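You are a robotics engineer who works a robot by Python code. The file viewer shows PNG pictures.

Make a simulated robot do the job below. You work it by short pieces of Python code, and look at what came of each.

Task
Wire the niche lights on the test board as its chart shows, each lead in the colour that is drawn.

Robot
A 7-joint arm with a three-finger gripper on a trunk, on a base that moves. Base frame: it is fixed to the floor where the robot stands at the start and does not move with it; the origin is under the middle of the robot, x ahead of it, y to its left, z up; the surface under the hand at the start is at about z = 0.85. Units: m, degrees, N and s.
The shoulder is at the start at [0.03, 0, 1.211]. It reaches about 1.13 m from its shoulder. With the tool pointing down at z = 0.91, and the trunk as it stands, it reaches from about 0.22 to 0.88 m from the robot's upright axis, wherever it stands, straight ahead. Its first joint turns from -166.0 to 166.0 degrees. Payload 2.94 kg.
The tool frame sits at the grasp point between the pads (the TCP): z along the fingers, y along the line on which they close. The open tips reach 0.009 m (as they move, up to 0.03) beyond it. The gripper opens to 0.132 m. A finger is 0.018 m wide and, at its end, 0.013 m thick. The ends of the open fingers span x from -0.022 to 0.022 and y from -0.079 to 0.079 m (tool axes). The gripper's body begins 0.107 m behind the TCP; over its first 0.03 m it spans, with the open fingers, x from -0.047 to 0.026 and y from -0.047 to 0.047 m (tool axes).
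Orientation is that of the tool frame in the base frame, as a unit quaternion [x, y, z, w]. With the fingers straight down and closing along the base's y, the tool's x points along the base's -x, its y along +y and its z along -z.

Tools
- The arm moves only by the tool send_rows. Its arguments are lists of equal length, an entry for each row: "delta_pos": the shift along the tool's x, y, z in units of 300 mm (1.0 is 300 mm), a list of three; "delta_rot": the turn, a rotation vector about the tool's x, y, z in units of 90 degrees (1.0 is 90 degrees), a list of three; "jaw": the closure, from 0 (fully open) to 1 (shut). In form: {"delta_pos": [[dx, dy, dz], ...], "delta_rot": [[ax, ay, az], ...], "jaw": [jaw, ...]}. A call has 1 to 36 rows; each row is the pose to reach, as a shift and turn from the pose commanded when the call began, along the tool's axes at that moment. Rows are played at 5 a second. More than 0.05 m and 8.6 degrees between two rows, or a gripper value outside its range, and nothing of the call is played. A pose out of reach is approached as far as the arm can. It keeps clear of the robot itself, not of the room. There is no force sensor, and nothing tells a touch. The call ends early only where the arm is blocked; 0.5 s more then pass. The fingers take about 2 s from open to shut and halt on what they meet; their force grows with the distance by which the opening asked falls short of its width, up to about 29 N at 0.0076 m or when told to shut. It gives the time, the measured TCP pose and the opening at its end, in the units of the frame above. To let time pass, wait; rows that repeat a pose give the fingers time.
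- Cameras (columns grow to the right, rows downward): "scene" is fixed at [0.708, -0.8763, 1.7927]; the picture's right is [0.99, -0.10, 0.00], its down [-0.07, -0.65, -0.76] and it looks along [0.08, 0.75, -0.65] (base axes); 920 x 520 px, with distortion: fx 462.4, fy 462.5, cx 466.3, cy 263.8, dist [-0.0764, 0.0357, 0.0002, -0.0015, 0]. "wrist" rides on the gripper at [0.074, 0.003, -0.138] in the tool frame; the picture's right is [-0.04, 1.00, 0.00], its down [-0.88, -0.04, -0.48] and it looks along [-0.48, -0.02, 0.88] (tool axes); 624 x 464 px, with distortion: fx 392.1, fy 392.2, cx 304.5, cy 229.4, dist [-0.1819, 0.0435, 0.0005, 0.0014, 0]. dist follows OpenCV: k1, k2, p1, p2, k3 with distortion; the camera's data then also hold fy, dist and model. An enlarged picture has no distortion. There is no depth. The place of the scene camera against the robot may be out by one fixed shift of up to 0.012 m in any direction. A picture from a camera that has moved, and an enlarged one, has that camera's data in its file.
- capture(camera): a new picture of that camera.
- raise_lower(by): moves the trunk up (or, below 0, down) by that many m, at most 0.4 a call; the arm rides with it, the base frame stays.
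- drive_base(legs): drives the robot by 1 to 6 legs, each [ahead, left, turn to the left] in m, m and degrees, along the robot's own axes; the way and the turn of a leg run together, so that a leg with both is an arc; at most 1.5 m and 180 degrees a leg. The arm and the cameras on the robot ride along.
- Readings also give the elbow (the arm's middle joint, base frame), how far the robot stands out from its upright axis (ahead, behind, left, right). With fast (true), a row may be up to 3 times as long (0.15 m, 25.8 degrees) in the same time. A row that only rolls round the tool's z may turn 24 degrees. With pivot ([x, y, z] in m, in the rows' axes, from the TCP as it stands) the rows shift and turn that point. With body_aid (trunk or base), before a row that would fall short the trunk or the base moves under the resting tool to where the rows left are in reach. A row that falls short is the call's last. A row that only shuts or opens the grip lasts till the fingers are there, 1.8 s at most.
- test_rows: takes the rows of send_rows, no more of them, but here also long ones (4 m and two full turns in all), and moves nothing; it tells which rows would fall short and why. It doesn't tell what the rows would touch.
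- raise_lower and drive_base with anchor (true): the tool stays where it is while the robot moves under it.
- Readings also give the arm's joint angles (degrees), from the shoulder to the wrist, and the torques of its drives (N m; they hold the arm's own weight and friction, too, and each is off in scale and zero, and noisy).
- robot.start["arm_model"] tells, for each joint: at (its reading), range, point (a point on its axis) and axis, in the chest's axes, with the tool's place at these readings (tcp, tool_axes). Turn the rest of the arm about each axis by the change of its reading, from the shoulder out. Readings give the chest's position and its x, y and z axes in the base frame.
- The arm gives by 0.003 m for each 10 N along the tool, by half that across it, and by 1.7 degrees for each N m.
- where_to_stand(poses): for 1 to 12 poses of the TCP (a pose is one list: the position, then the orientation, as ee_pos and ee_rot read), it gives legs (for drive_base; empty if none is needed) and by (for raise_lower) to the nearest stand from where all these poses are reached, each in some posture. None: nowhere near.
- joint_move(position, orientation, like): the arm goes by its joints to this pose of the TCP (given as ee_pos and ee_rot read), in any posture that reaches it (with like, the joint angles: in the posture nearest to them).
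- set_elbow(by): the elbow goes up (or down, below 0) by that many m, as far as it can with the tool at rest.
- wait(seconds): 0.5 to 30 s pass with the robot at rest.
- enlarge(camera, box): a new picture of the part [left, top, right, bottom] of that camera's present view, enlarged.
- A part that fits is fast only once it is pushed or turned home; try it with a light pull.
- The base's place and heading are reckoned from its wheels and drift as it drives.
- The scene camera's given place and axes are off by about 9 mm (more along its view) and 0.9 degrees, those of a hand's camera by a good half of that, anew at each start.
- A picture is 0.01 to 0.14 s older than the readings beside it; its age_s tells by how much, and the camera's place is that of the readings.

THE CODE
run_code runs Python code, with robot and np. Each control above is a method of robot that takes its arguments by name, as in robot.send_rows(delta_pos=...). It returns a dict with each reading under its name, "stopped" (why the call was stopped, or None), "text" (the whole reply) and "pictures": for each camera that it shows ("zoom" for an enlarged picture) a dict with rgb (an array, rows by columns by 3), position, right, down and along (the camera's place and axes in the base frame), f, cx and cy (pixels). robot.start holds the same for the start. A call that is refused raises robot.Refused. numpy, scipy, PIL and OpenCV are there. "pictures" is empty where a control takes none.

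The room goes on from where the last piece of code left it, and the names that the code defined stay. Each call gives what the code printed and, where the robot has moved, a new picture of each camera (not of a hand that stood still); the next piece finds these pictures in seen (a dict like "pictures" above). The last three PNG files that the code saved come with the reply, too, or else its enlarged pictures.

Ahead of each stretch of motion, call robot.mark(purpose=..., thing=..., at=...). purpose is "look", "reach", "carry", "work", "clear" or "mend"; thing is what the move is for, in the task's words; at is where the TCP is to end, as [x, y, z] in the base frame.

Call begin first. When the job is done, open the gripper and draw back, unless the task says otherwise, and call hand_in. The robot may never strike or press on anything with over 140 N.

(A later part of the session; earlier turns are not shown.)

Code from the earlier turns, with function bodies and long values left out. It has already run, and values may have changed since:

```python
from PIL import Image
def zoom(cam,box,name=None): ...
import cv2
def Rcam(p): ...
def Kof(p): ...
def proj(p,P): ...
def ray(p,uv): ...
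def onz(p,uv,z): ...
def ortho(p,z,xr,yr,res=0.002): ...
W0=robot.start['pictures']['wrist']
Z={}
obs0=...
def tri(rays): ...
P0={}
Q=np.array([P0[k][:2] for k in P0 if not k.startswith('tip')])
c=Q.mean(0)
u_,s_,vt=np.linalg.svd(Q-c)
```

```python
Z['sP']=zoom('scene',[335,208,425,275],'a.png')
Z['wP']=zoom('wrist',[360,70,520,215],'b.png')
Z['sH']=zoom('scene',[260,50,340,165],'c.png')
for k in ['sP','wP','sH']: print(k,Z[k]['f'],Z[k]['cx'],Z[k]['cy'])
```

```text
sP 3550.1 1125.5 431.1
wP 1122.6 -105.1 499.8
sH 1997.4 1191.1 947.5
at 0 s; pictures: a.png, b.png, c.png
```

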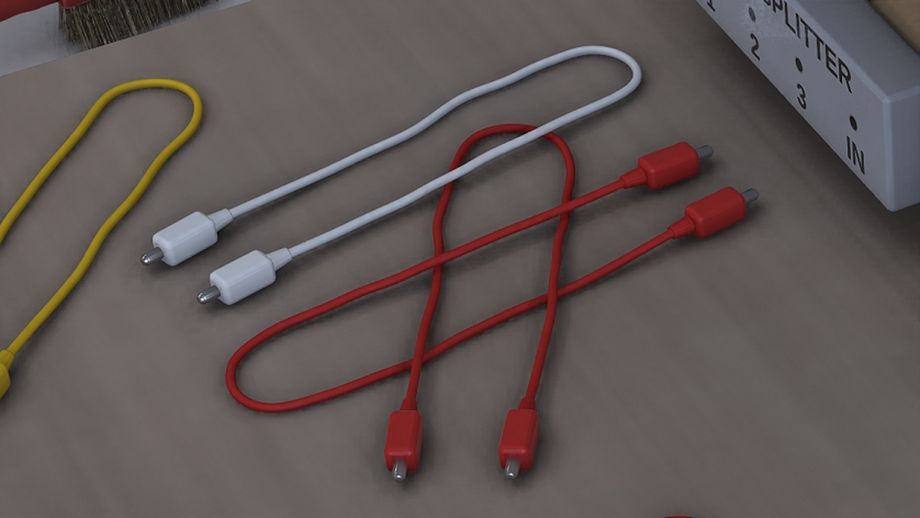

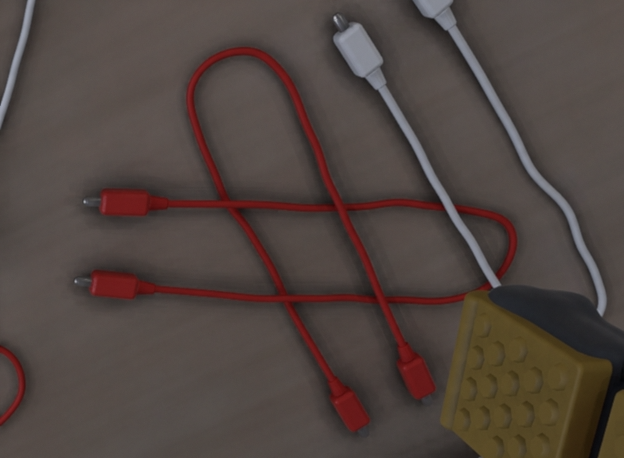

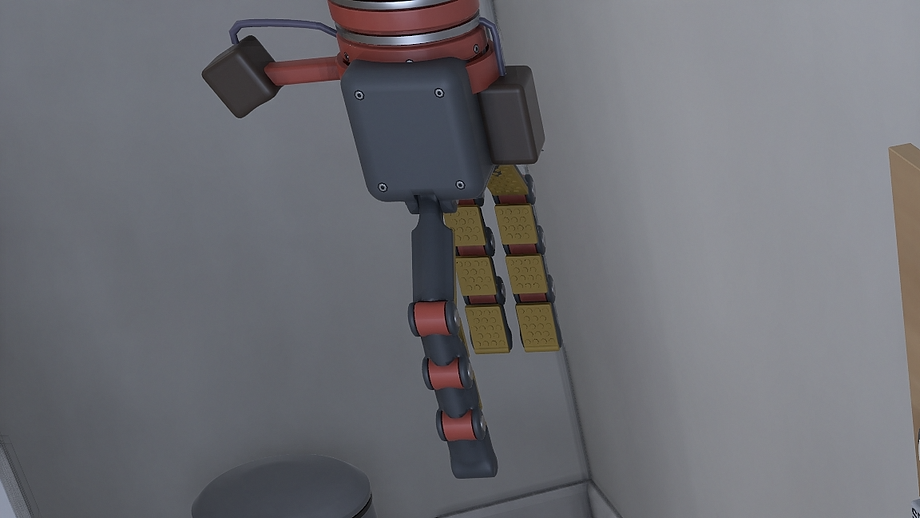

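```python
from scipy.spatial.transform import Rotation as Rot, Slerp
from scipy.optimize import least_squares
import pickle
def Rtool(head,tilt=10.):
    h=np.array([np.cos(np.radians(head)),np.sin(np.radians(head)),0]);t=np.radians(tilt);up=np.array([0,0,1.])
    z=h*np.sin(t)-up*np.cos(t); x=-h*np.cos(t)-up*np.sin(t); y=np.cross(z,x)
    return np.c_[x,y,z]
def hv(head): return np.array([np.cos(np.radians(head)),np.sin(np.radians(head)),0])
def qR(q): return Rot.from_quat(q).as_matrix()
ST={'p':np.array(robot.start['ee_pos']),'R':qR(robot.start['ee_rot']),'jaw':0.0,'last':robot.start}
def jaw_of(w): return float(np.clip(1-w/0.132,0,1))
def path(wps,vmax=0.042,amax=7.5,rnd=0.05,ease=2.0,p0=None,R0=None):
    """wps: list of (pos,R). Rounded polyline, eased. returns list of (p,R)"""
    P=[ST['p'] if p0 is None else p0]+[np.array(w[0],float) for w in wps]
    Rs=[ST['R'] if R0 is None else R0]+[w[1] for w in wps]
    n=len(P); sl=Slerp(np.arange(n),Rot.from_matrix(np.array(Rs)))
    P=np.array(P); L=np.linalg.norm(np.diff(P,axis=0),axis=1)
    s=np.linspace(0,n-1,400*(n-1)+1)
    lin=lambda s:np.stack([np.interp(s,np.arange(n),P[:,k]) for k in range(3)],-1)
    X=lin(s)
    for i in range(1,n-1):
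        r=min(rnd,0.45*L[i-1],0.45*L[i])
        if r<1e-4: continue
        a=i-r/L[i-1]; b=i+r/L[i]; m=(s>a)&(s<b); t=np.interp(s[m],[a,i,b],[0,.5,1])[:,None]
        X[m]=(1-t)**2*lin(a)+2*t*(1-t)*P[i]+t*t*lin(b)
    Q=sl(s); da=np.degrees((Q[:-1].inv()*Q[1:]).magnitude()); dp=np.linalg.norm(np.diff(X,axis=0),axis=1)
    c=np.r_[0,np.cumsum(np.maximum(np.maximum(dp/vmax,da/amax),1e-9))]; T=c[-1]
    e=min(ease,max(T,1e-3)); N=max(1,int(np.ceil(T+e)))
    tt=np.linspace(0,1,2001); ef=min(0.5,e/N); v=np.minimum(1,np.minimum(tt,1-tt)/ef); cs=np.cumsum(v); cs/=cs[-1]
    cc=np.interp(np.arange(1,N+1)/N,tt,cs)*T; ss=np.interp(cc,c,s); ss[-1]=n-1
    Xo=np.stack([np.interp(ss,s,X[:,k]) for k in range(3)],-1)
    return list(zip(Xo,sl(ss).as_matrix()))
def rows_of(poses,jaws):
    p0,R0=ST['p'],ST['R']
    return dict(delta_pos=[(R0.T@(p-p0)/0.3).tolist() for p,R in poses],
                delta_rot=[(Rot.from_matrix(R0.T@R).as_rotvec(degrees=True)/90).tolist() for p,R in poses],
                jaw=[float(j) for j in jaws])
LOG=[]
def send(poses,jaws,quiet=False):
    r=None
    for i in range(0,len(poses),36):
        ps=poses[i:i+36]; js=jaws[i:i+36]
        r=robot.send_rows(**rows_of(ps,js))
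        ST['p'],ST['R'],ST['jaw'],ST['last']=np.array(ps[-1][0]),ps[-1][1],js[-1],r
        ep=np.array(r['ee_pos'])-ST['p']; er=Rot.from_matrix(qR(r['ee_rot'])@ST['R'].T).as_rotvec(degrees=True)
        LOG.append((ST['p'],ST['R'],{k:v for k,v in r.items() if k!='pictures'}))
        if not quiet: print('t',r['time'],'n',len(ps),'pos',r['ee_pos'],'err mm',(ep*1e3).round(1),'deg',er.round(2),'w',r['gripper_width'],'q',r['joint angles'],'stop',r['stopped'])
        if r['stopped']: print(r['text']); raise RuntimeError('stopped')
    return r
def go(wps,jaw=None,jspan=(0,1),**k):
    ps=path(wps,**k); n=len(ps); j0=ST['jaw']; j1=j0 if jaw is None else jaw
    f=np.clip((np.arange(1,n+1)/n-jspan[0])/(jspan[1]-jspan[0]),0,1)
    return send(ps,list(j0+(j1-j0)*f))
def test(poses):
    r=robot.test_rows(**rows_of(poses,[ST['jaw']]*len(poses))); print(r['text'])
HB=25.2; nB=hv(HB); uB=np.array([nB[1],-nB[0],0])
def du(d,u,z): return d*nB+u*uB+np.array([0,0,z])
def todu(P): P=np.array(P); return np.array([P@nB,P@uB,P[...,2]]).T
for k in P0: print(k,todu(P0[k]).round(4))
for nm,uv in dict(Ra1=[(78,282),(137,285)],Ra2=[(84,202),(150,203)],Rb1=[(360,436),(340,395)],Rb2=[(425,403),(409,360)]).items():
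    X=onz(Z['wP'],uv,0.858); d=X[0]-X[1]; print(nm,X.round(4),np.degrees(np.arctan2(d[1],d[0])))
test([(np.array([0.57,0.23,0.88]),Rtool(-93)),(du(0.785,0.14,0.93),Rtool(HB)),(du(0.785,-0.19,1.04),Rtool(HB)),(du(0.785,-0.16,0.93),Rtool(HB)),(du(0.785,0.32,0.93),Rtool(HB))])
```

```text
spG [8.0880e-01 1.0000e-04 1.0225e+00]
ssI [ 0.8091 -0.0151  0.9114]
dO [0.8071 0.0979 0.9097]
dI [0.8096 0.1413 0.9108]
A [0.8094 0.2498 0.9104]
B [0.8096 0.3198 0.9099]
sI [0.8077 0.4284 0.9084]
sO [0.8097 0.4726 0.91  ]
bS [0.8077 0.5712 1.019 ]
bK [0.8092 0.6663 1.0206]
bG [0.8087 0.7616 1.021 ]
bsI [0.8091 0.5856 0.9104]
bs1 [0.8087 0.636  0.9103]
bs2 [0.8087 0.6813 0.9106]
bs3 [0.8082 0.7265 0.9111]
tipa [0.5564 0.1547 0.858 ]
tipb [0.5833 0.1226 0.8586]
Ra1 [[0.5894 0.2084 0.858 ]
 [0.5926 0.2419 0.858 ]] -95.4722733930771
Ra2 [[0.5444 0.2102 0.858 ]
 [0.5466 0.2463 0.858 ]] -93.35693964010873
Rb1 [[0.6931 0.3825 0.858 ]
 [0.6655 0.3665 0.858 ]] 30.069611919026872
Rb2 [[0.6729 0.4179 0.858 ]
 [0.6449 0.4036 0.858 ]] 27.026530720173653
every row is in reach
at 0 s; pictures: scene, wrist
```

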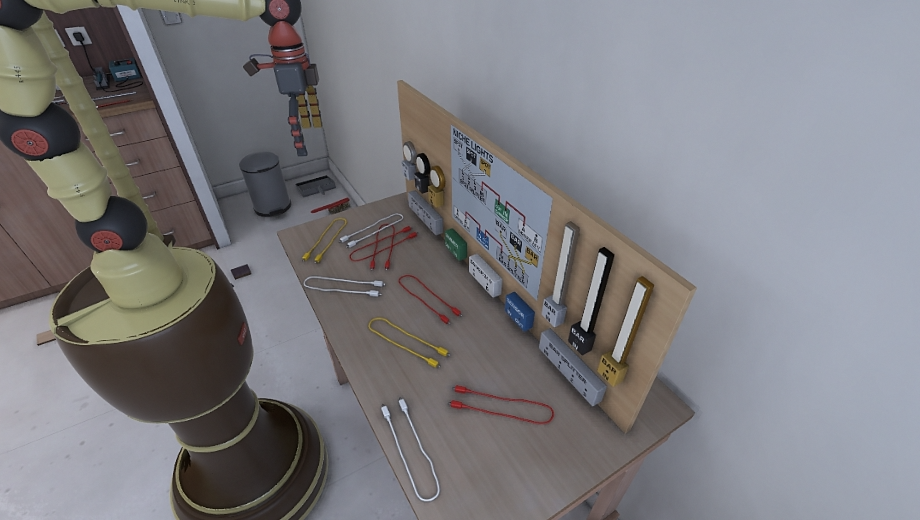

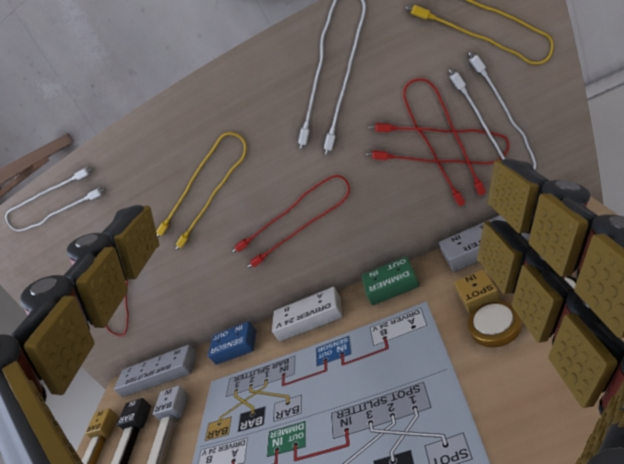

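```python
import time
V={}
def snap(name,nx=4,ny=4):
    t=time.time()
    r=robot.capture(camera='wrist'); full=r['pictures']['wrist']; tiles=[]
    w,h=624/nx,464/ny
    for j in range(ny):
        for i in range(nx):
            b=[max(0,int(i*w-14)),max(0,int(j*h-10)),min(624,int((i+1)*w+14)),min(464,int((j+1)*h+10))]
            tiles.append(robot.enlarge(camera='wrist',box=b)['pictures']['zoom'])
    V[name]=dict(full=full,tiles=tiles,read={k:v for k,v in r.items() if k!='pictures'})
    print('snap',name,round(time.time()-t,1),'s', r.get('ee_pos'),full['position'])
snap('v0')
robot.mark(purpose='reach',thing='red lead for DIMMER IN, first plug',at=[0.591,0.24,0.88])
r=go([(np.array([0.53,0.18,1.12]),Rtool(-35,5))],jaw=jaw_of(0.06))
snap('v1')
```

```text
snap v0 19.8 s None [0.3924 0.114  1.476 ]
t 2.8 n 8 pos [0.528, 0.1795, 1.1217] err mm [-2.  -0.5  1.7] deg [-0.14 -0.13 -0.09] w 0.0593 q [-21.9, 5.7, 21.4, 101.0, -5.7, 49.0, 60.6] stop None
snap v1 19.9 s None [0.4607 0.2305 1.2527]
at 3 s; pictures: scene, wrist, 065_zoom.png, 066_zoom.png, 067_zoom.png
```

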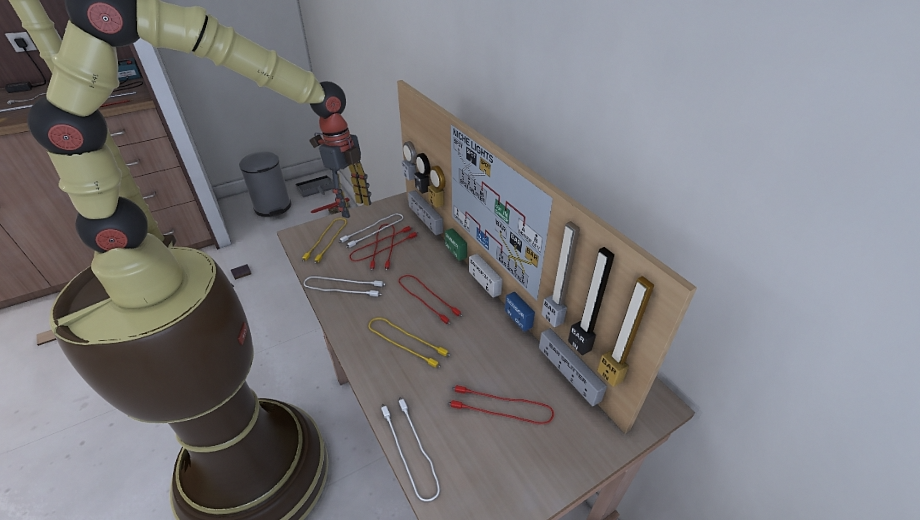

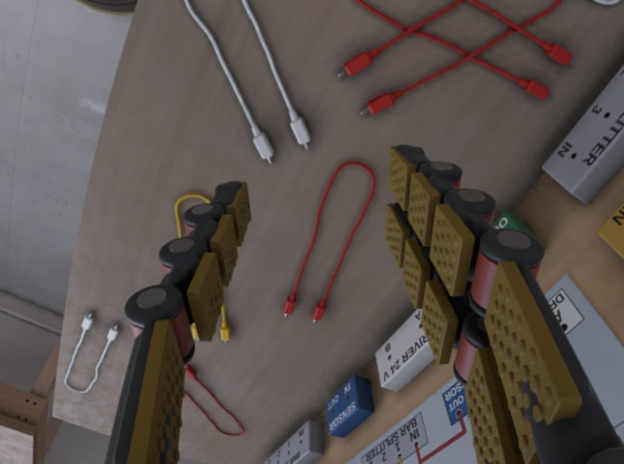

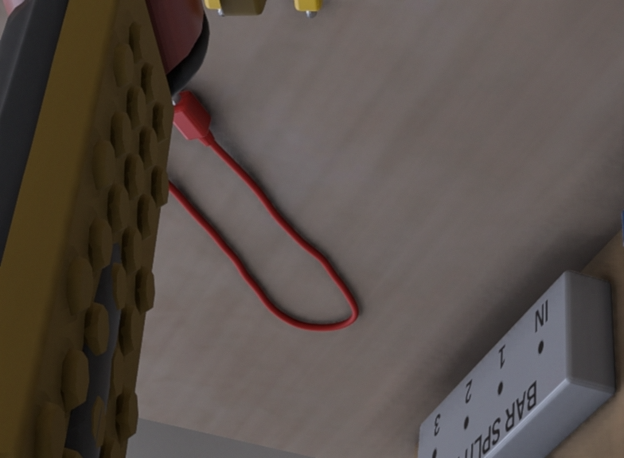

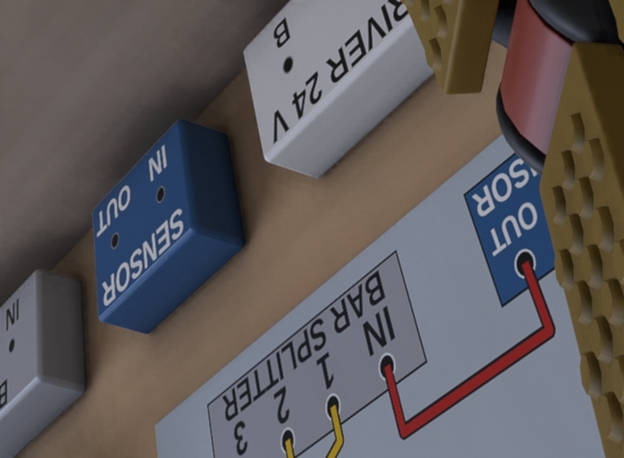

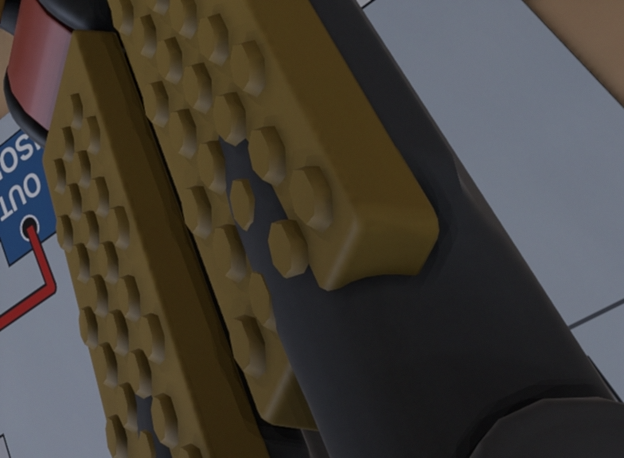

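```python
r=go([(np.array([0.588,0.245,0.975]),Rtool(-95,10))],jaw=jaw_of(0.030))
snap('v2')
Z['sF']=zoom('scene',[340,170,430,270],'a.png'); print(Z['sF']['f'],Z['sF']['cx'],Z['sF']['cy'])
Z['wF']=zoom('wrist',[215,105,405,245],'b.png'); print(Z['wF']['f'],Z['wF']['cx'],Z['wF']['cy'])
```

```text
t 5.5 n 11 pos [0.5864, 0.2447, 0.9761] err mm [-1.6 -0.3  1.1] deg [-0.06  0.06  0.11] w 0.0296 q [-27.3, 28.0, 24.5, 83.2, -11.1, 49.9, 129.9] stop None
snap v2 18.1 s None [0.5994 0.3421 1.099 ]
2374.8 879.6 485.2
1247.9 293.9 408.1
at 5 s; pictures: scene, wrist, a.png, b.png
```

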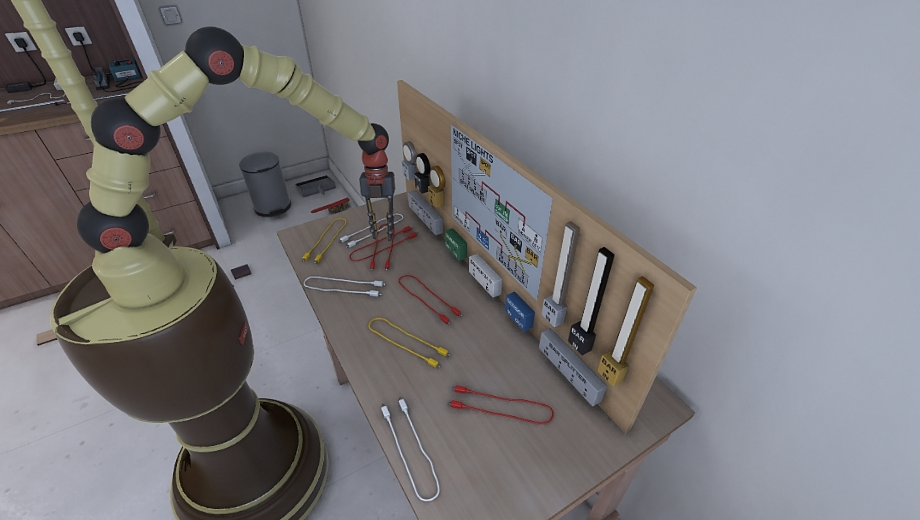

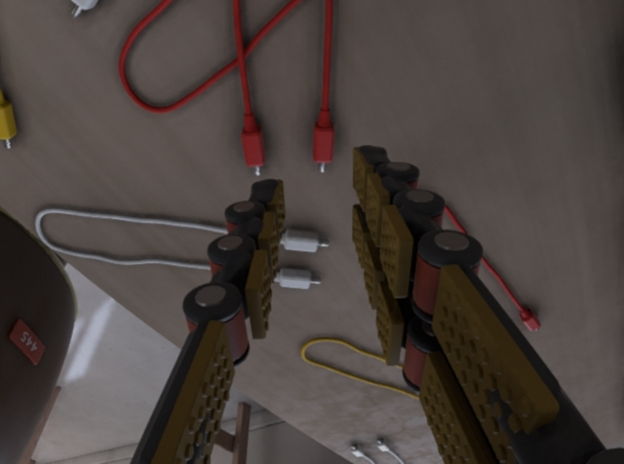

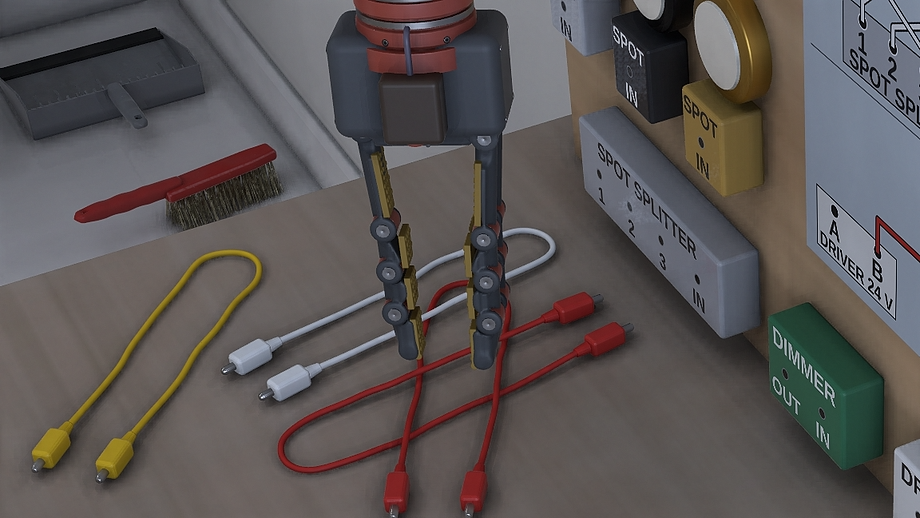

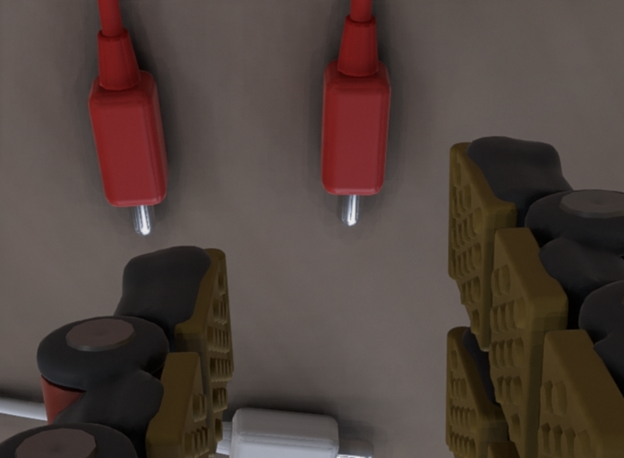

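```python
from scipy.ndimage import map_coordinates, gaussian_filter, gaussian_filter1d
Ms=[];ts=[]
for pp,rd in [(W0,robot.start),(V['v1']['full'],LOG[0][2]),(V['v2']['full'],LOG[1][2])]:
    Rt=qR(rd['ee_rot']); Ms.append(Rt.T@Rcam(pp).T); ts.append(Rt.T@(pp['position']-np.array(rd['ee_pos'])))
RTC=Rot.from_matrix(np.array(Ms)).mean().as_matrix(); TTC=np.mean(ts,0); print(RTC.round(4),np.round(ts,4))
HE=np.zeros(6)
def campose(p,he=None,nz=None):
    he=HE if he is None else he
    R=Rot.from_matrix(Rcam(p).T).as_matrix(); o=p['position']+R@he[:3]; R=R@Rot.from_rotvec(he[3:]).as_matrix()
    if nz is not None: o=o+nz[:3]; R=Rot.from_rotvec(nz[3:]).as_matrix()@R
    return o,R
def nproj(cp,X):
    Y=(np.atleast_2d(X)-cp[0])@cp[1]; return Y[:,:2]/Y[:,2:],Y[:,2]
def topx(t,xy): return xy*t['f']+[t['cx'],t['cy']]
def tonorm(t,uv): return (np.array(uv,float)-[t['cx'],t['cy']])/t['f']
def besttile(tiles,xy):
    best=None;bm=-1e9
    for t in tiles:
        uv=topx(t,xy);h,w=t['rgb'].shape[:2]; m=min(uv[0],w-uv[0],uv[1],h-uv[1])/t['f']
        if m>bm: best,bm=t,m
    return best,bm
def patch(tiles,xy,half,n=200):
    """patch in normalised coords about xy"""
    g=(np.arange(n)-(n-1)/2)*2*half/n; GX,GY=np.meshgrid(xy[0]+g,xy[1]+g)
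    out=np.zeros((n,n,3),np.float32); bm=np.full((n,n),0.)
    for t in tiles:
        h,w=t['rgb'].shape[:2]; U=GX*t['f']+t['cx']; Vv=GY*t['f']+t['cy']; m=np.minimum(np.minimum(U,w-1-U),np.minimum(Vv,h-1-Vv))*(t['f']/1000)**2
        s=m>bm
        if s.any():
            im=cv2.remap(t['rgb'],U.astype(np.float32),Vv.astype(np.float32),cv2.INTER_CUBIC); out[s]=im[s]; bm[s]=m[s]
    f=n/(2*half)
    return dict(rgb=out,f=f,cx=(n-1)/2-xy[0]*f,cy=(n-1)/2-xy[1]*f,valid=bm>0)
def montage(ims,name,cols=6):
    h=max(i.shape[0] for i in ims);w=max(i.shape[1] for i in ims);rows=(len(ims)+cols-1)//cols
    M=np.zeros((rows*h,min(cols,len(ims))*w,3),np.uint8)
    for k,i in enumerate(ims): M[k//cols*h:k//cols*h+i.shape[0],k%cols*w:k%cols*w+i.shape[1]]=np.clip(i,0,255)
    Image.fromarray(M).save(name)
def label(im,s):
    im=np.ascontiguousarray(np.clip(im,0,255).astype(np.uint8)); cv2.putText(im,s,(3,13),cv2.FONT_HERSHEY_SIMPLEX,0.45,(0,255,255),1); return im
SH=np.array([0.026,0.013,0.0025])
def plugness(im,col):
    im=im.astype(float);R,G,B=im[...,0],im[...,1],im[...,2]
    return {'r':R-(G+B)/2,'y':(R+G)/2-B,'w':B}[col]
def corners(o,Rp,sh=None):
    L,W,r=(SH if sh is None else sh)[:3]
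    c=np.array([[a,b,c] for a in(-r,-L+r) for b in(-W/2+r,W/2-r) for c in(-W/2+r,W/2-r)])
    return o+c@Rp.T,r
def Rplug(yaw,pitch=0,roll=0): return Rot.from_euler('ZYX',[yaw,-pitch,roll],degrees=True).as_matrix()
def support(cp,C,r,N):
    xy,z=nproj(cp,C)
    return (N@xy.T+(r/z)[None,:]*np.sqrt(1+(N@xy.T)**2)).max(1)
def outline(cp,C,r,n=60):
    xy,z=nproj(cp,C); a=np.linspace(0,2*np.pi,32,endpoint=False)
    pts=np.concatenate([c+r/zz*np.c_[np.cos(a),np.sin(a)] for c,zz in zip(xy,z)])
    from scipy.spatial import ConvexHull
    h=pts[ConvexHull(pts).vertices]; h=np.r_[h,h[:1]]; d=np.diff(h,axis=0); l=np.linalg.norm(d,axis=1); s=np.r_[0,np.cumsum(l)]
    ss=(np.arange(n)+.5)/n*s[-1]; i=np.searchsorted(s,ss)-1
    return h[i]+d[i]*((ss-s[i])/l[i])[:,None], np.c_[d[i,1],-d[i,0]]/l[i,None]
def edges(pt,cp,o,Rp,col,rng=0.002,n=70):
    C,r=corners(o,Rp); Q,N=outline(cp,C,r,n); z=nproj(cp,o)[1][0]
    def segd(A,B):
        a,b=nproj(cp,np.array([A,B]))[0]; t=np.clip((Q-a)@(b-a)/((b-a)@(b-a)),0,1); return np.linalg.norm(Q-a-t[:,None]*(b-a),axis=1)*z
    ax=Rp[:,0]; keep=(segd(o-ax*SH[0],o-ax*(SH[0]+0.02))>0.0052)&(segd(o,o+ax*0.01)>0.003)
    g=gaussian_filter(plugness(pt['rgb'],col),0.8); k=np.arange(-int(rng/z*pt['f'])-2,int(rng/z*pt['f'])+3)
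    oq=[];on=[]
    for q,nn in zip(Q[keep],N[keep]):
        uv=topx(pt,q)+k[:,None]*nn
        if map_coordinates(pt['valid'].astype(float),[uv[:,1],uv[:,0]],order=1).min()<.99: continue
        pr=map_coordinates(g,[uv[:,1],uv[:,0]],order=1); d=-np.gradient(gaussian_filter1d(pr,0.7)); i=np.argmax(d[1:-1])+1
        if d[i]<2.0 or d[i]<d[i-1] or d[i]<d[i+1]: continue
        sp=0.5*(d[i-1]-d[i+1])/(d[i-1]-2*d[i]+d[i+1]-1e-9)
        oq.append(q+nn*(k[i]+sp)/pt['f']);on.append(nn)
    return np.array(oq).reshape(-1,2),np.array(on).reshape(-1,2)
def drawplug(pt,cp,o,Rp,E=None,sc=1):
    im=np.ascontiguousarray(np.clip(pt['rgb'],0,255).astype(np.uint8)); C,r=corners(o,Rp); Q,N=outline(cp,C,r,50)
    for q in topx(pt,Q): cv2.circle(im,tuple(np.round(q).astype(int)),0,(0,255,0),-1)
    q=topx(pt,nproj(cp,o+Rp[:,0]*0.01)[0][0]); cv2.drawMarker(im,tuple(np.round(q).astype(int)),(0,255,255),cv2.MARKER_CROSS,6)
    if E is not None:
        for q in topx(pt,E[0]): cv2.circle(im,tuple(np.round(q).astype(int)),0,(0,0,255),-1)
    return im
# rough plug poses from the start wrist picture: tip pixel, rear pixel
PL={}
for nm,col,t,uv in [('Ra1','r',Z['wP'],[(78,282),(137,285)]),('Ra2','r',Z['wP'],[(84,202),(150,203)]),('Rb1','r',Z['wP'],[(364,438),(340,395)]),('Rb2','r',Z['wP'],[(427,405),(409,360)]),
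   ('W2a','w',Z['w1'],[(170,337),(205,185)]),('W2b','w',Z['w1'],[(357,378),(398,228)]),('W1a','w',Z['wP'],[(336,15),(372,72)]),('R3a','r',W0,[(232,253),(247,241)]),('R3b','r',W0,[(248,267),(262,255)])]:
    X=onz(t,uv,0.857); d=X[0]-X[1]; yaw=np.degrees(np.arctan2(d[1],d[0])); PL[nm]=dict(col=col,o=X[0]-hv(yaw)*0.01,yaw=yaw)
ims=[]
for v in ['v0','v1','v2']:
    cp=campose(V[v]['full'])
    for nm,pl in PL.items():
        xy,z=nproj(cp,pl['o']-hv(pl['yaw'])*0.012); pt=patch(V[v]['tiles'],xy[0],0.03/z[0],130)
        ims.append(label(drawplug(pt,cp,pl['o'],Rplug(pl['yaw'])),v+nm))
montage(ims,'a.png',9)
```

```text
[[-4.450e-02 -8.786e-01 -4.754e-01]
 [ 9.990e-01 -3.950e-02 -2.050e-02]
 [-8.000e-04 -4.758e-01  8.795e-01]] [[ 0.073   0.0037 -0.1367]
 [ 0.0722  0.0029 -0.1381]
 [ 0.0752  0.0045 -0.1382]]
at 5 s; pictures: a.png
```

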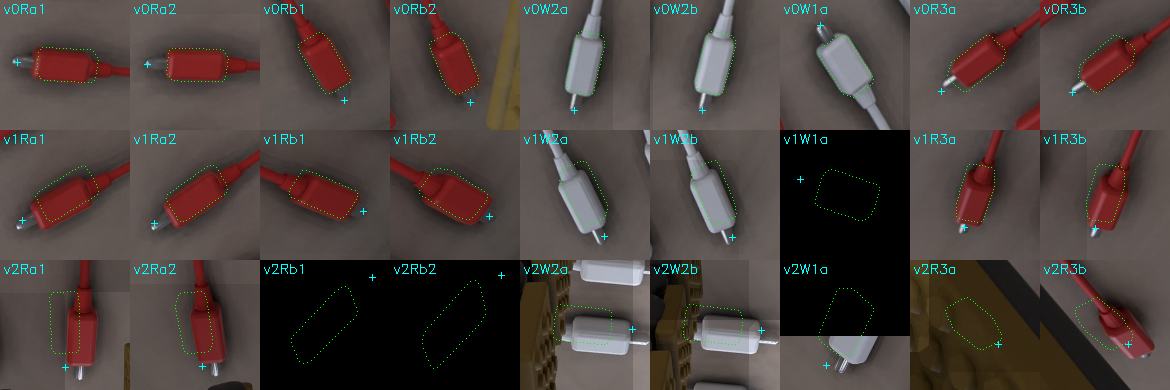

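```python
def acquire(pt,cp,o,yaw,col,maxs=0.014,yaws=(0,)):
    g=plugness(pt['rgb'],col).astype(np.float32); g[~pt['valid']]=np.median(g[pt['valid']]); z=nproj(cp,o)[1][0]; m=int(maxs/z*pt['f']); best=None
    for dy in yaws:
        C,r=corners(o,Rplug(yaw+dy)); Q,N=outline(cp,C,r,60); M=np.zeros(g.shape,np.uint8); cv2.fillConvexPoly(M,np.round(topx(pt,Q)).astype(np.int32),1)
        kk=max(3,int(0.003/z*pt['f']))*2+1; D=cv2.dilate(M,np.ones((kk,kk),np.uint8))-M
        T=(M/M.sum()-D/D.sum()).astype(np.float32)
        S=cv2.matchTemplate(cv2.copyMakeBorder(g,m,m,m,m,cv2.BORDER_REPLICATE),T,cv2.TM_CCORR)
        j,i=np.unravel_index(S.argmax(),S.shape)
        if best is None or S.max()>best[0]: best=(S.max(),i-m,j-m,dy)
    xy=nproj(cp,o)[0][0]+np.array(best[1:3])/pt['f']; d=cp[1]@np.r_[xy,1]
    return cp[0]+d*(o[2]-cp[0][2])/d[2], yaw+best[3]
def fitflat(pt,cp,o,yaw,col,rngs=(0.003,0.002,0.0012)):
    x=np.r_[o[:2],yaw]; z=nproj(cp,o)[1][0]
    for rng in rngs:
        E=edges(pt,cp,np.r_[x[:2],o[2]],Rplug(x[2]),col,rng)
        def res(x):
            C,r=corners(np.r_[x[:2],o[2]],Rplug(x[2])); return ((E[0]*E[1]).sum(1)-support(cp,C,r,E[1]))*z*1e3
        s=least_squares(res,x,loss='cauchy',f_scale=0.3,x_scale=[1e-3,1e-3,1]); x=s.x
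    return np.r_[x[:2],o[2]],x[2],E,np.median(np.abs(s.fun))
EO=[];ims=[]
use={'v0':['Ra1','Ra2','Rb1','Rb2','W2a','W2b','R3a','R3b'],'v1':['Ra1','Ra2','Rb1','Rb2','W2a','W2b','R3a','R3b'],'v2':['Ra1','Ra2','W2a','W2b','R3b']}
for v in use:
    cp=campose(V[v]['full'])
    for nm in use[v]:
        pl=PL[nm]; xy,z=nproj(cp,pl['o']-hv(pl['yaw'])*0.012); pt=patch(V[v]['tiles'],xy[0],0.034/z[0],170)
        o,yaw=acquire(pt,cp,pl['o'],pl['yaw'],pl['col'],yaws=(-5,0,5)); o,yaw,E,e=fitflat(pt,cp,o,yaw,pl['col'])
        EO.append((v,nm,E)); print(v,nm,o.round(4),round(yaw,1),len(E[0]),round(e,2))
        ims.append(label(drawplug(pt,cp,o,Rplug(yaw),E),v+nm))
montage(ims,'a.png',7)
SK={k:P0[k].copy() for k in P0 if not k.startswith('tip')}
SK['ss3']=du(0.809,-0.065,0.911);SK['ss2']=du(0.809,-0.110,0.911);SK['ss1']=du(0.809,-0.155,0.911);SK['spK']=du(0.809,-0.095,1.022);SK['spS']=du(0.809,-0.19,1.022)
ims=[]
for v in use:
    cp=campose(V[v]['full'])
    for k,X in SK.items():
        xy,z=nproj(cp,X)
        if z[0]>0 and besttile(V[v]['tiles'],xy[0])[1]>0.01:
            ims.append(label(patch(V[v]['tiles'],xy[0],0.02/z[0],100)['rgb'],v+k))
montage(ims,'b.png',10)
```

```text
v0 Ra1 [0.5896 0.2158 0.857 ] -100.5 55 0.25
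v0 Ra2 [0.545  0.2195 0.857 ] -93.4 54 0.26
v0 Rb1 [0.6855 0.3805 0.857 ] 32.7 56 0.18
v0 Rb2 [0.6662 0.4156 0.857 ] 28.2 56 0.22
v0 W2a [0.5677 0.1016 0.857 ] -15.0 55 0.04
v0 W2b [0.5785 0.1425 0.857 ] -15.8 54 0.09
v0 R3a [ 0.7611 -0.0289  0.857 ] -51.8 54 0.24
v0 R3b [ 0.7953 -0.0039  0.857 ] -53.8 54 0.37
v1 Ra1 [0.5916 0.2141 0.857 ] -100.5 56 0.13
v1 Ra2 [0.5465 0.2176 0.857 ] -93.4 56 0.13
v1 Rb1 [0.6882 0.3803 0.857 ] 33.4 56 0.06
v1 Rb2 [0.6688 0.4156 0.857 ] 28.8 56 0.11
v1 W2a [0.5697 0.0988 0.857 ] -15.4 54 0.05
v1 W2b [0.5807 0.1403 0.857 ] -15.5 56 0.06
v1 R3a [ 0.7652 -0.033   0.857 ] -51.8 54 0.22
v1 R3b [ 0.7997 -0.008   0.857 ] -53.8 55 0.17
v2 Ra1 [0.5968 0.211  0.857 ] -98.9 54 0.05
v2 Ra2 [0.5506 0.2145 0.857 ] -93.7 55 0.04
v2 W2a [0.5742 0.095  0.857 ] -10.4 55 0.28
v2 W2b [0.5852 0.1359 0.857 ] -15.9 56 0.11
v2 R3b [ 0.8063 -0.0135  0.857 ] -53.7 54 0.07
at 5 s; pictures: a.png, b.png
```

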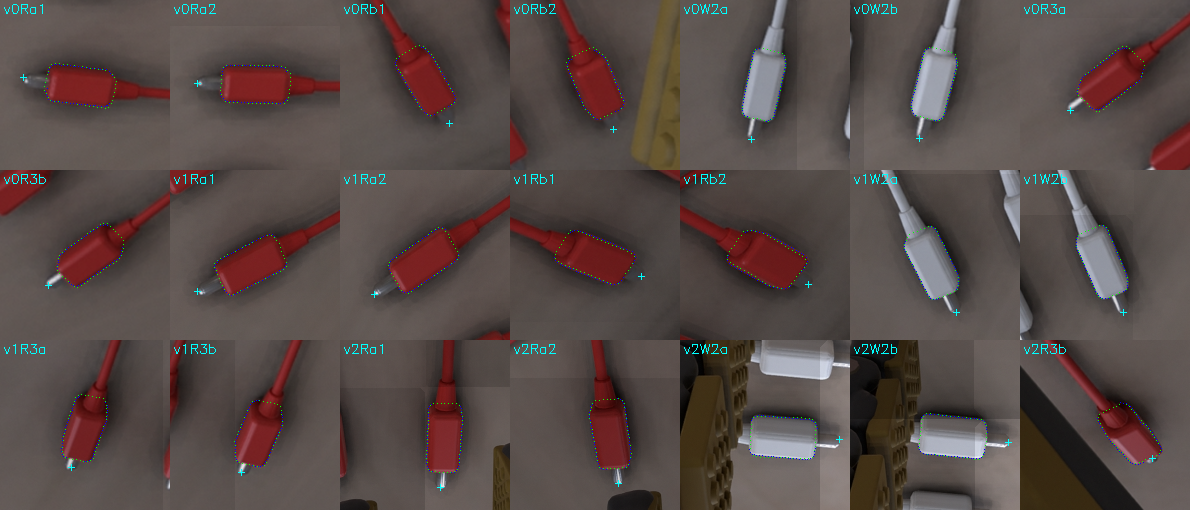

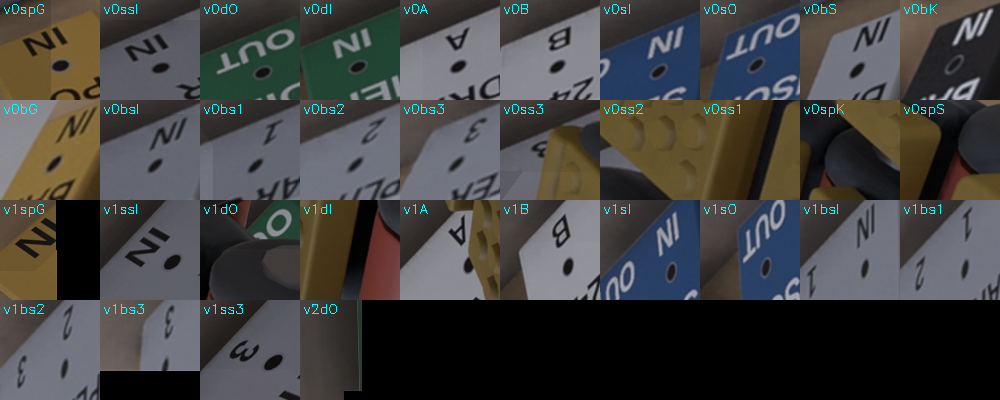

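```python
def findhole(tiles,cp,X,search=0.004,rad=0.0031,n=120,half=0.014,shift=(0,0)):
    xy,z=nproj(cp,X); pt=patch(tiles,xy[0]+np.array(shift)/z[0],half/z[0],n); g=gaussian_filter(pt['rgb'].max(2),0.7).astype(np.float32)
    a=np.linspace(0,2*np.pi,48,endpoint=False); ring=lambda r:(nproj(cp,X+r*(np.outer(np.cos(a),uB)+np.outer(np.sin(a),[0,0,1])))[0]-xy[0])*pt['f']
    ri,ro=ring(rad*0.75),ring(rad*1.18); m=int(search/z[0]*pt['f']); c0=(n-1)/2
    gx,gy=np.meshgrid(np.arange(-m,m+1)+c0,np.arange(-m,m+1)+c0); lg=np.log(g+8)
    f=lambda R:np.array([map_coordinates(lg,[gy+q[1],gx+q[0]],order=1,mode='nearest') for q in R])
    D=f(ro)-f(ri); S=np.percentile(D,25,axis=0)+0.5*D.mean(0); j,i=np.unravel_index(S.argmax(),S.shape); c=np.array([gx[j,i],gy[j,i]]); R1=ring(rad); sc=np.linspace(0.6,1.4,41)
    for it in range(3):
        pr=np.array([map_coordinates(g,[c[1]+q[1]*sc,c[0]+q[0]*sc],order=1) for q in R1]); d=np.gradient(gaussian_filter1d(pr,1.5,axis=1),axis=1); s=sc[d.argmax(1)]
        A=np.c_[np.ones(48),np.cos(a),np.sin(a)]; so=least_squares(lambda x:A@x-s,[1,0,0],loss='cauchy',f_scale=0.04); x=so.x
        c=c+x[1]*R1[0]+x[2]*R1[12]
    im=label(pt['rgb'],'')
    for q in R1[::3]*x[0]+c: cv2.circle(im,tuple(np.round(q).astype(int)),0,(0,255,0),-1)
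    return tonorm(pt,c),x[0]*rad,np.median(np.abs(so.fun)),im
HO=[];ims=[]
for v,ks,sh in [('v0','spG ssI dO dI A B sI sO bS bK bG bsI bs1 bs2 bs3',(0.004,0.007)),('v1','ssI B sI sO bsI bs1 bs2 ss3',(0.008,0.007))]:
    cp=campose(V[v]['full'])
    for k in ks.split():
        xy,rad,e,im=findhole(V[v]['tiles'],cp,SK[k],shift=sh); HO.append((v,k,xy)); ims.append(label(im,v+k+' %.1f'%(rad*2e3)))
montage(ims,'a.png',8)
for v,nm,E in EO:
    pass
def BA(views,EO,HO,sp=0.001,sr=0.15,verbose=True):
    pn=sorted({e[1] for e in EO}); sn=sorted({h[1] for h in HO}); nv=len(views)
    x0=np.r_[HE,SH,0.857,0,0,np.zeros(6*nv),np.ravel([np.r_[PL[n]['o'][:2],PL[n]['yaw']] for n in pn]),np.ravel([todu(SK[k]) for k in sn]),0.809,0]
    def un(x):
        i=12; nz={v:x[i+6*j:i+6*j+6] for j,v in enumerate(views)}; i+=6*nv
        pl={n:x[i+3*j:i+3*j+3] for j,n in enumerate(pn)}; i+=3*len(pn)
        sk={n:x[i+3*j:i+3*j+3] for j,n in enumerate(sn)}
        return x[:6],x[6:9],x[9:12],nz,pl,sk,x[-2:]
    def res(x,split=False):
        he,sh,tb,nz,pl,sk,bd=un(x); cps={v:campose(V[v]['full'],he,nz[v]) for v in views}; a=[];b=[]
        for v,nm,E in EO:
            p=pl[nm]; C,r=corners(np.r_[p[:2],tb[0]+tb[1]*(p[0]-0.65)+tb[2]*(p[1]-0.2)],Rplug(p[2]),sh); e=((E[0]*E[1]).sum(1)-support(cps[v],C,r,E[1]))/0.0006
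            a.append(np.sign(e)*np.sqrt(np.log1p(e*e))*0.6)
        for v,k,xy in HO: b.append((nproj(cps[v],du(*sk[k]))[0][0]-xy)/0.0003)
        pr=[he[:3]/0.005,he[3:]/0.009,tb[1:]/0.003]+[np.r_[n[:3]/sp,n[3:]/np.radians(sr)] for n in nz.values()]+[np.array([(s[0]-bd[0]-bd[1]*s[1])/0.0002 for s in sk.values()])]
        if split: return a,b,pr
        return np.concatenate(a+b+pr)
    s=least_squares(res,x0,x_scale='jac',max_nfev=60); cov=np.linalg.pinv(s.jac.T@s.jac,1e-20); sd=np.sqrt(np.diag(cov))
    he,sh,tb,nz,pl,sk,bd=un(s.x)
    if verbose:
        print('he mm',(he[:3]*1e3).round(2),(sd[:3]*1e3).round(2),'deg',np.degrees(he[3:]).round(2),np.degrees(sd[3:6]).round(2)); print('shape',(sh*1e3).round(2),'table',tb.round(4),sd[9:12].round(4),'board',bd.round(4))
        for v in nz: print(v,(nz[v][:3]*1e3).round(2),np.degrees(nz[v][3:]).round(2))
        a,b,pr=res(s.x,True); print('edge rms',np.sqrt(np.mean(np.concatenate(a)**2)).round(2),'hole rms',np.sqrt(np.mean(np.array(b)**2)).round(2))
    return he,sh,tb,nz,pl,sk,bd
he,sh,tb,nz,pl,sk,bd=BA(['v0','v1','v2'],EO,HO)
for k in pl: print(k,pl[k].round(4))
for k in sk: print(k,sk[k].round(4))
```

```text
he mm [-2.15  4.85  3.96] [1.96 3.19 4.17] deg [ 0.01 -0.13  0.23] [0.14 0.27 0.38]
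shape [25.84 12.6   3.13] table [ 8.662e-01  6.000e-04 -9.000e-04] [0.0054 0.0024 0.0025] board [ 0.8197 -0.0093]
v0 [-0.22 -0.29  0.14] [-0.07 -0.01 -0.01]
v1 [ 0.71  0.32 -0.22] [ 0.1  0.  -0. ]
v2 [-0.49 -0.03  0.08] [-0.05  0.01 -0.01]
edge rms 0.31 hole rms 0.16
R3a [ 7.6020e-01 -3.2100e-02 -5.2614e+01]
R3b [ 7.93900e-01 -7.70000e-03 -5.39227e+01]
Ra1 [  0.5929   0.2093 -99.3799]
Ra2 [  0.5487   0.2129 -93.4451]
Rb1 [ 0.6881  0.3714 32.9218]
Rb2 [ 0.6693  0.4062 29.2278]
W2a [  0.5708   0.0971 -16.2097]
W2b [  0.5818   0.1378 -15.1096]
A [0.8173 0.2564 0.9149]
B [0.8166 0.3262 0.9152]
bG [0.8126 0.7669 1.0252]
bK [0.8134 0.6712 1.0253]
bS [0.8143 0.5763 1.0251]
bs1 [0.8137 0.6415 0.9154]
bs2 [0.8133 0.6865 0.9154]
bs3 [0.8129 0.7316 0.9154]
bsI [0.8142 0.5913 0.9154]
dI [0.8183 0.1486 0.9149]
dO [0.8187 0.1046 0.9149]
sI [0.8156 0.4342 0.9153]
sO [0.8152 0.4782 0.9153]
spG [0.8196 0.0065 1.0243]
ss3 [ 0.8202 -0.058   0.9147]
ssI [ 0.8198 -0.0081  0.9148]
at 5 s; pictures: a.png
```

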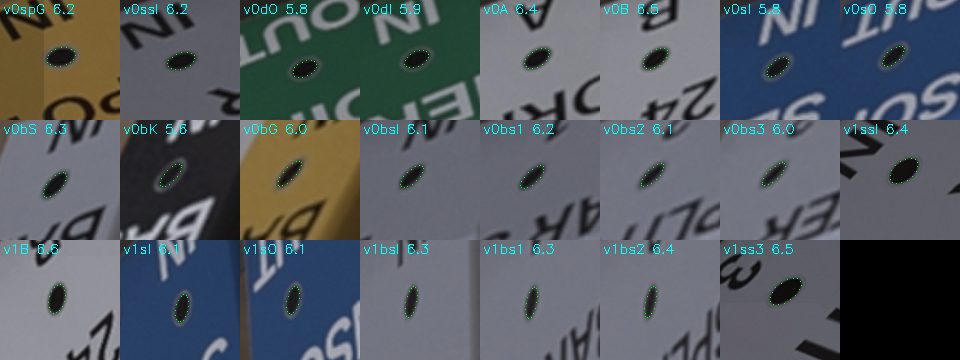

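```python
def toolcam(he=None):
    he=HE if he is None else he
    return np.array([0.074,0.003,-0.138])+RTC@he[:3], RTC@Rot.from_rotvec(he[3:]).as_matrix()
FP={}
ims=[]
for v,w,zt in [('v0',0.1317,0.009),('v1',0.0593,0.026),('v2',0.0296,0.029)]:
    tc=toolcam(he)
    for s,xs in [(-1,[0.009,-0.009]),(1,[0.022,0.004,-0.004,-0.022])]:
        xy,z=nproj(tc,[0,s*(w/2+0.003),zt-0.003]); pt=patch(V[v]['tiles'],xy[0],0.16,400); FP[v,s]=pt
        im=label(np.clip(pt['rgb']*1.5,0,255),v+str(s))
        for x in xs:
            q=topx(pt,nproj(tc,[x,s*w/2,zt])[0][0]); cv2.drawMarker(im,tuple(np.round(q).astype(int)),(0,255,255),cv2.MARKER_CROSS,8)
        ims.append(im)
montage([ims[i] for i in (0,2,4,1,3,5)],'a.png',3)
```

```text
at 5 s; pictures: a.png
```

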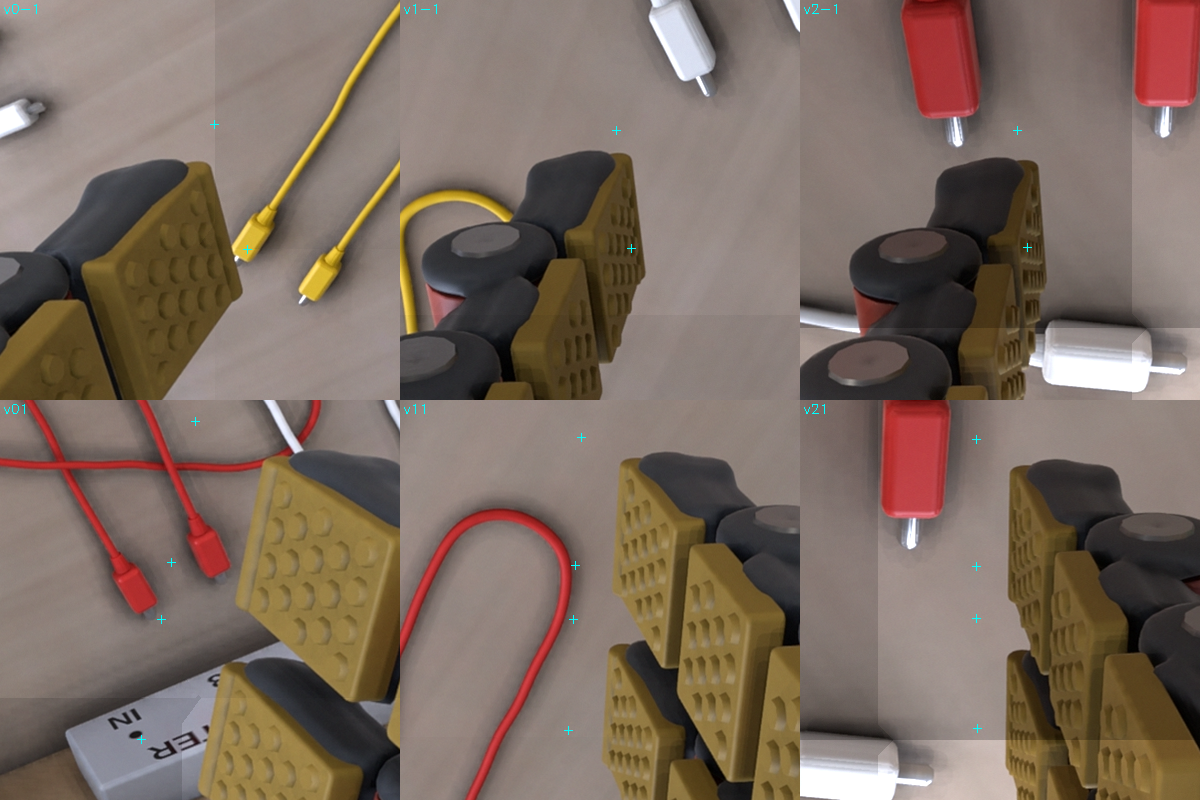

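```python
FO=[]
for v,w,th,fi in [('v0',0.1317,[(209,164),(242,295)],[(263,58),(236,203),(222,263),(199,390)]),('v1',0.0593,[(231,155),(246,272)],[(220,60),(212,190),(209,247),(202,357)]),('v2',0.0296,[(238,162),(246,282)],[(209,67),(208,197),(207,252),(205,365)])]:
    for q,(xc,sg) in zip(th,[(0,1),(0,-1)]): FO.append((v,-w/2,xc,sg,tonorm(FP[v,-1],q)))
    for q,(xc,sg) in zip(fi,[(1,1),(1,-1),(-1,1),(-1,-1)]): FO.append((v,w/2,xc,sg,tonorm(FP[v,1],q)))
def fres(he,fx):
    tc=toolcam(he); zt=dict(v0=fx[0],v1=fx[1],v2=fx[2])
    return np.concatenate([(nproj(tc,[xc*fx[3]+sg*fx[4],y+np.sign(y)*fx[5],zt[v]])[0][0]-q)/0.0015 for v,y,xc,sg,q in FO]+[[(fx[0]-0.009)/0.0007,(fx[3]+fx[4]-0.0218)/0.0005,fx[5]/0.0005]])
s=least_squares(lambda x:np.r_[fres(x[:6],x[6:]),x[:3]/0.006,(x[3:6]-he[3:])/np.radians([0.2,0.3,0.4])],np.r_[he,0.009,0.026,0.029,0.013,0.009,0],x_scale='jac')
print((s.x[:3]*1e3).round(2),np.degrees(s.x[3:6]).round(2),(s.x[6:]*1e3).round(2)); print(s.fun.round(1)); print(np.sqrt(np.diag(np.linalg.inv(s.jac.T@s.jac))).round(4)); print(toolcam(s.x[:6])[0],toolcam(he)[0])
fx=s.x[6:]; heF=s.x[:6]
Image.new('RGB',(8,8)).save('a.png')
```

```text
[-5.34 -0.83 13.32] [ 0.01 -0.16  0.09] [ 8.84 29.16 29.73 12.94  8.87  0.15]
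[-0.2  0.5  0.4 -0.9  1.  -0.  -0.2  0.1  0.6  0.7 -0.3 -1.3  0.6 -0.2
  0.5  1.1 -1.  -0.2 -0.8  0.2 -0.9 -0.5 -0.7  1.1 -1.  -0.3 -0.2 -0.4
  0.6  0.1  0.3  0.   0.4  0.2  0.7 -0.2 -0.2  0.   0.3 -0.9 -0.1  2.2
  0.  -0.1 -0.4]
[0.0008 0.0006 0.0007 0.0033 0.0044 0.0013 0.0007 0.0008 0.0008 0.0001
 0.0001 0.0001]
[ 0.06863394 -0.00257406 -0.12588462] [ 0.0679498   0.00057475 -0.13682192]
at 5 s; pictures: a.png
```

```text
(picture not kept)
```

```python
def BA(views,EO,HO,sp=0.001,sr=0.15,verbose=True):
    pn=sorted({e[1] for e in EO}); sn=sorted({h[1] for h in HO}); nv=len(views)
    x0=np.r_[HE,SH,0.856,0,0,np.zeros(6*nv),np.ravel([np.r_[PL[n]['o'][:2],PL[n]['yaw']] for n in pn]),np.ravel([todu(SK[k]) for k in sn]),fx,0.815,0]
    def un(x):
        i=12; nz={v:x[i+6*j:i+6*j+6] for j,v in enumerate(views)}; i+=6*nv
        pl={n:x[i+3*j:i+3*j+3] for j,n in enumerate(pn)}; i+=3*len(pn)
        sk={n:x[i+3*j:i+3*j+3] for j,n in enumerate(sn)}
        return x[:6],x[6:9],x[9:12],nz,pl,sk,x[-2:]
    def res(x,split=False):
        he,sh,tb,nz,pl,sk,bd=un(x); cps={v:campose(V[v]['full'],he,nz[v]) for v in views}; a=[];b=[]
        for v,nm,E in EO:
            p=pl[nm]; C,r=corners(np.r_[p[:2],tb[0]+tb[1]*(p[0]-0.65)+tb[2]*(p[1]-0.2)],Rplug(p[2]),sh); e=((E[0]*E[1]).sum(1)-support(cps[v],C,r,E[1]))/0.0006
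            a.append(np.sign(e)*np.sqrt(np.log1p(e*e))*0.6)
        for v,k,xy in HO: b.append((nproj(cps[v],du(*sk[k]))[0][0]-xy)/0.0003)
        pr=[he[:3]/0.008,he[3:]/0.009,tb[1:]/0.003,fres(he,x[-8:-2])]+[np.r_[n[:3]/sp,n[3:]/np.radians(sr)] for n in nz.values()]+[np.array([(s[0]-bd[0]-bd[1]*s[1])/0.0002 for s in sk.values()])]
        if split: return a,b,pr
        return np.concatenate(a+b+pr)
    s=least_squares(res,x0,x_scale='jac',max_nfev=60); cov=np.linalg.pinv(s.jac.T@s.jac,1e-20); sd=np.sqrt(np.diag(cov))
    he,sh,tb,nz,pl,sk,bd=un(s.x)
    if verbose:
        print('he mm',(he[:3]*1e3).round(2),(sd[:3]*1e3).round(2),'deg',np.degrees(he[3:]).round(2),np.degrees(sd[3:6]).round(2)); print('shape',(sh*1e3).round(2),'table',tb.round(4),sd[9:12].round(4),'board',bd.round(4),'fx',(s.x[-8:-2]*1e3).round(2))
        for v in nz: print(v,(nz[v][:3]*1e3).round(2),np.degrees(nz[v][3:]).round(2))
        a,b,pr=res(s.x,True); print('edge rms',np.sqrt(np.mean(np.concatenate(a)**2)).round(2),'hole rms',np.sqrt(np.mean(np.array(b)**2)).round(2))
    return he,sh,tb,nz,pl,sk,bd
HE=heF.copy()
he,sh,tb,nz,pl,sk,bd=BA(['v0','v1','v2'],EO,HO)
np.set_printoptions(suppress=True,linewidth=160)
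for k in pl: print(k,pl[k].round(4))
for k in sk: print(k,sk[k].round(4))
print(toolcam(he)[0])
```

```text
he mm [-6.77  0.84 13.83] [0.5  0.52 0.72] deg [0.71 0.29 0.06] [0.14 0.16 0.07]
shape [13.59  6.78  5.03] table [ 0.8518 -0.0051  0.0048] [0.0017 0.0025 0.0025] board [0.8148 0.0042] fx [ 9.27 30.08 30.73 12.93  8.85  0.2 ]
v0 [ 0.05 -0.59  1.  ] [-0.04 -0.15  0.01]
v1 [-0.18  0.21 -1.1 ] [0.1  0.03 0.07]
v2 [-1.33  0.02 -0.89] [-0.06  0.21  0.04]
edge rms 0.7 hole rms 0.29
R3a [   0.7489   -0.0307 -141.7993]
R3b [  0.792  -0.007 -51.911]
Ra1 [  0.5886   0.2095 -98.5721]
Ra2 [  0.5441   0.2125 -93.298 ]
Rb1 [   0.6838    0.3738 -326.1412]
Rb2 [  0.6647   0.4085 389.8475]
W2a [   0.5596    0.0921 -105.2445]
W2b [  0.5785   0.1375 -14.6039]
A [0.8159 0.2541 0.8985]
B [0.8162 0.3246 0.8973]
bG [0.8181 0.7732 1.0009]
bK [0.8177 0.6753 1.0028]
bS [0.8173 0.5786 1.0042]
bs1 [0.8175 0.6449 0.8913]
bs2 [0.8177 0.691  0.8904]
bs3 [0.8179 0.7371 0.8896]
bsI [0.8173 0.5938 0.8923]
dI [0.8154 0.1457 0.9006]
dO [0.8152 0.1016 0.9014]
sI [0.8166 0.4339 0.8952]
sO [0.8168 0.4786 0.8944]
spG [0.8148 0.0046 1.0135]
ss3 [ 0.8145 -0.061   0.9042]
ssI [ 0.8148 -0.0113  0.9034]
[ 0.06698803 -0.00407635 -0.12623563]
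at 5 s; pictures: none, as the robot has not moved
```

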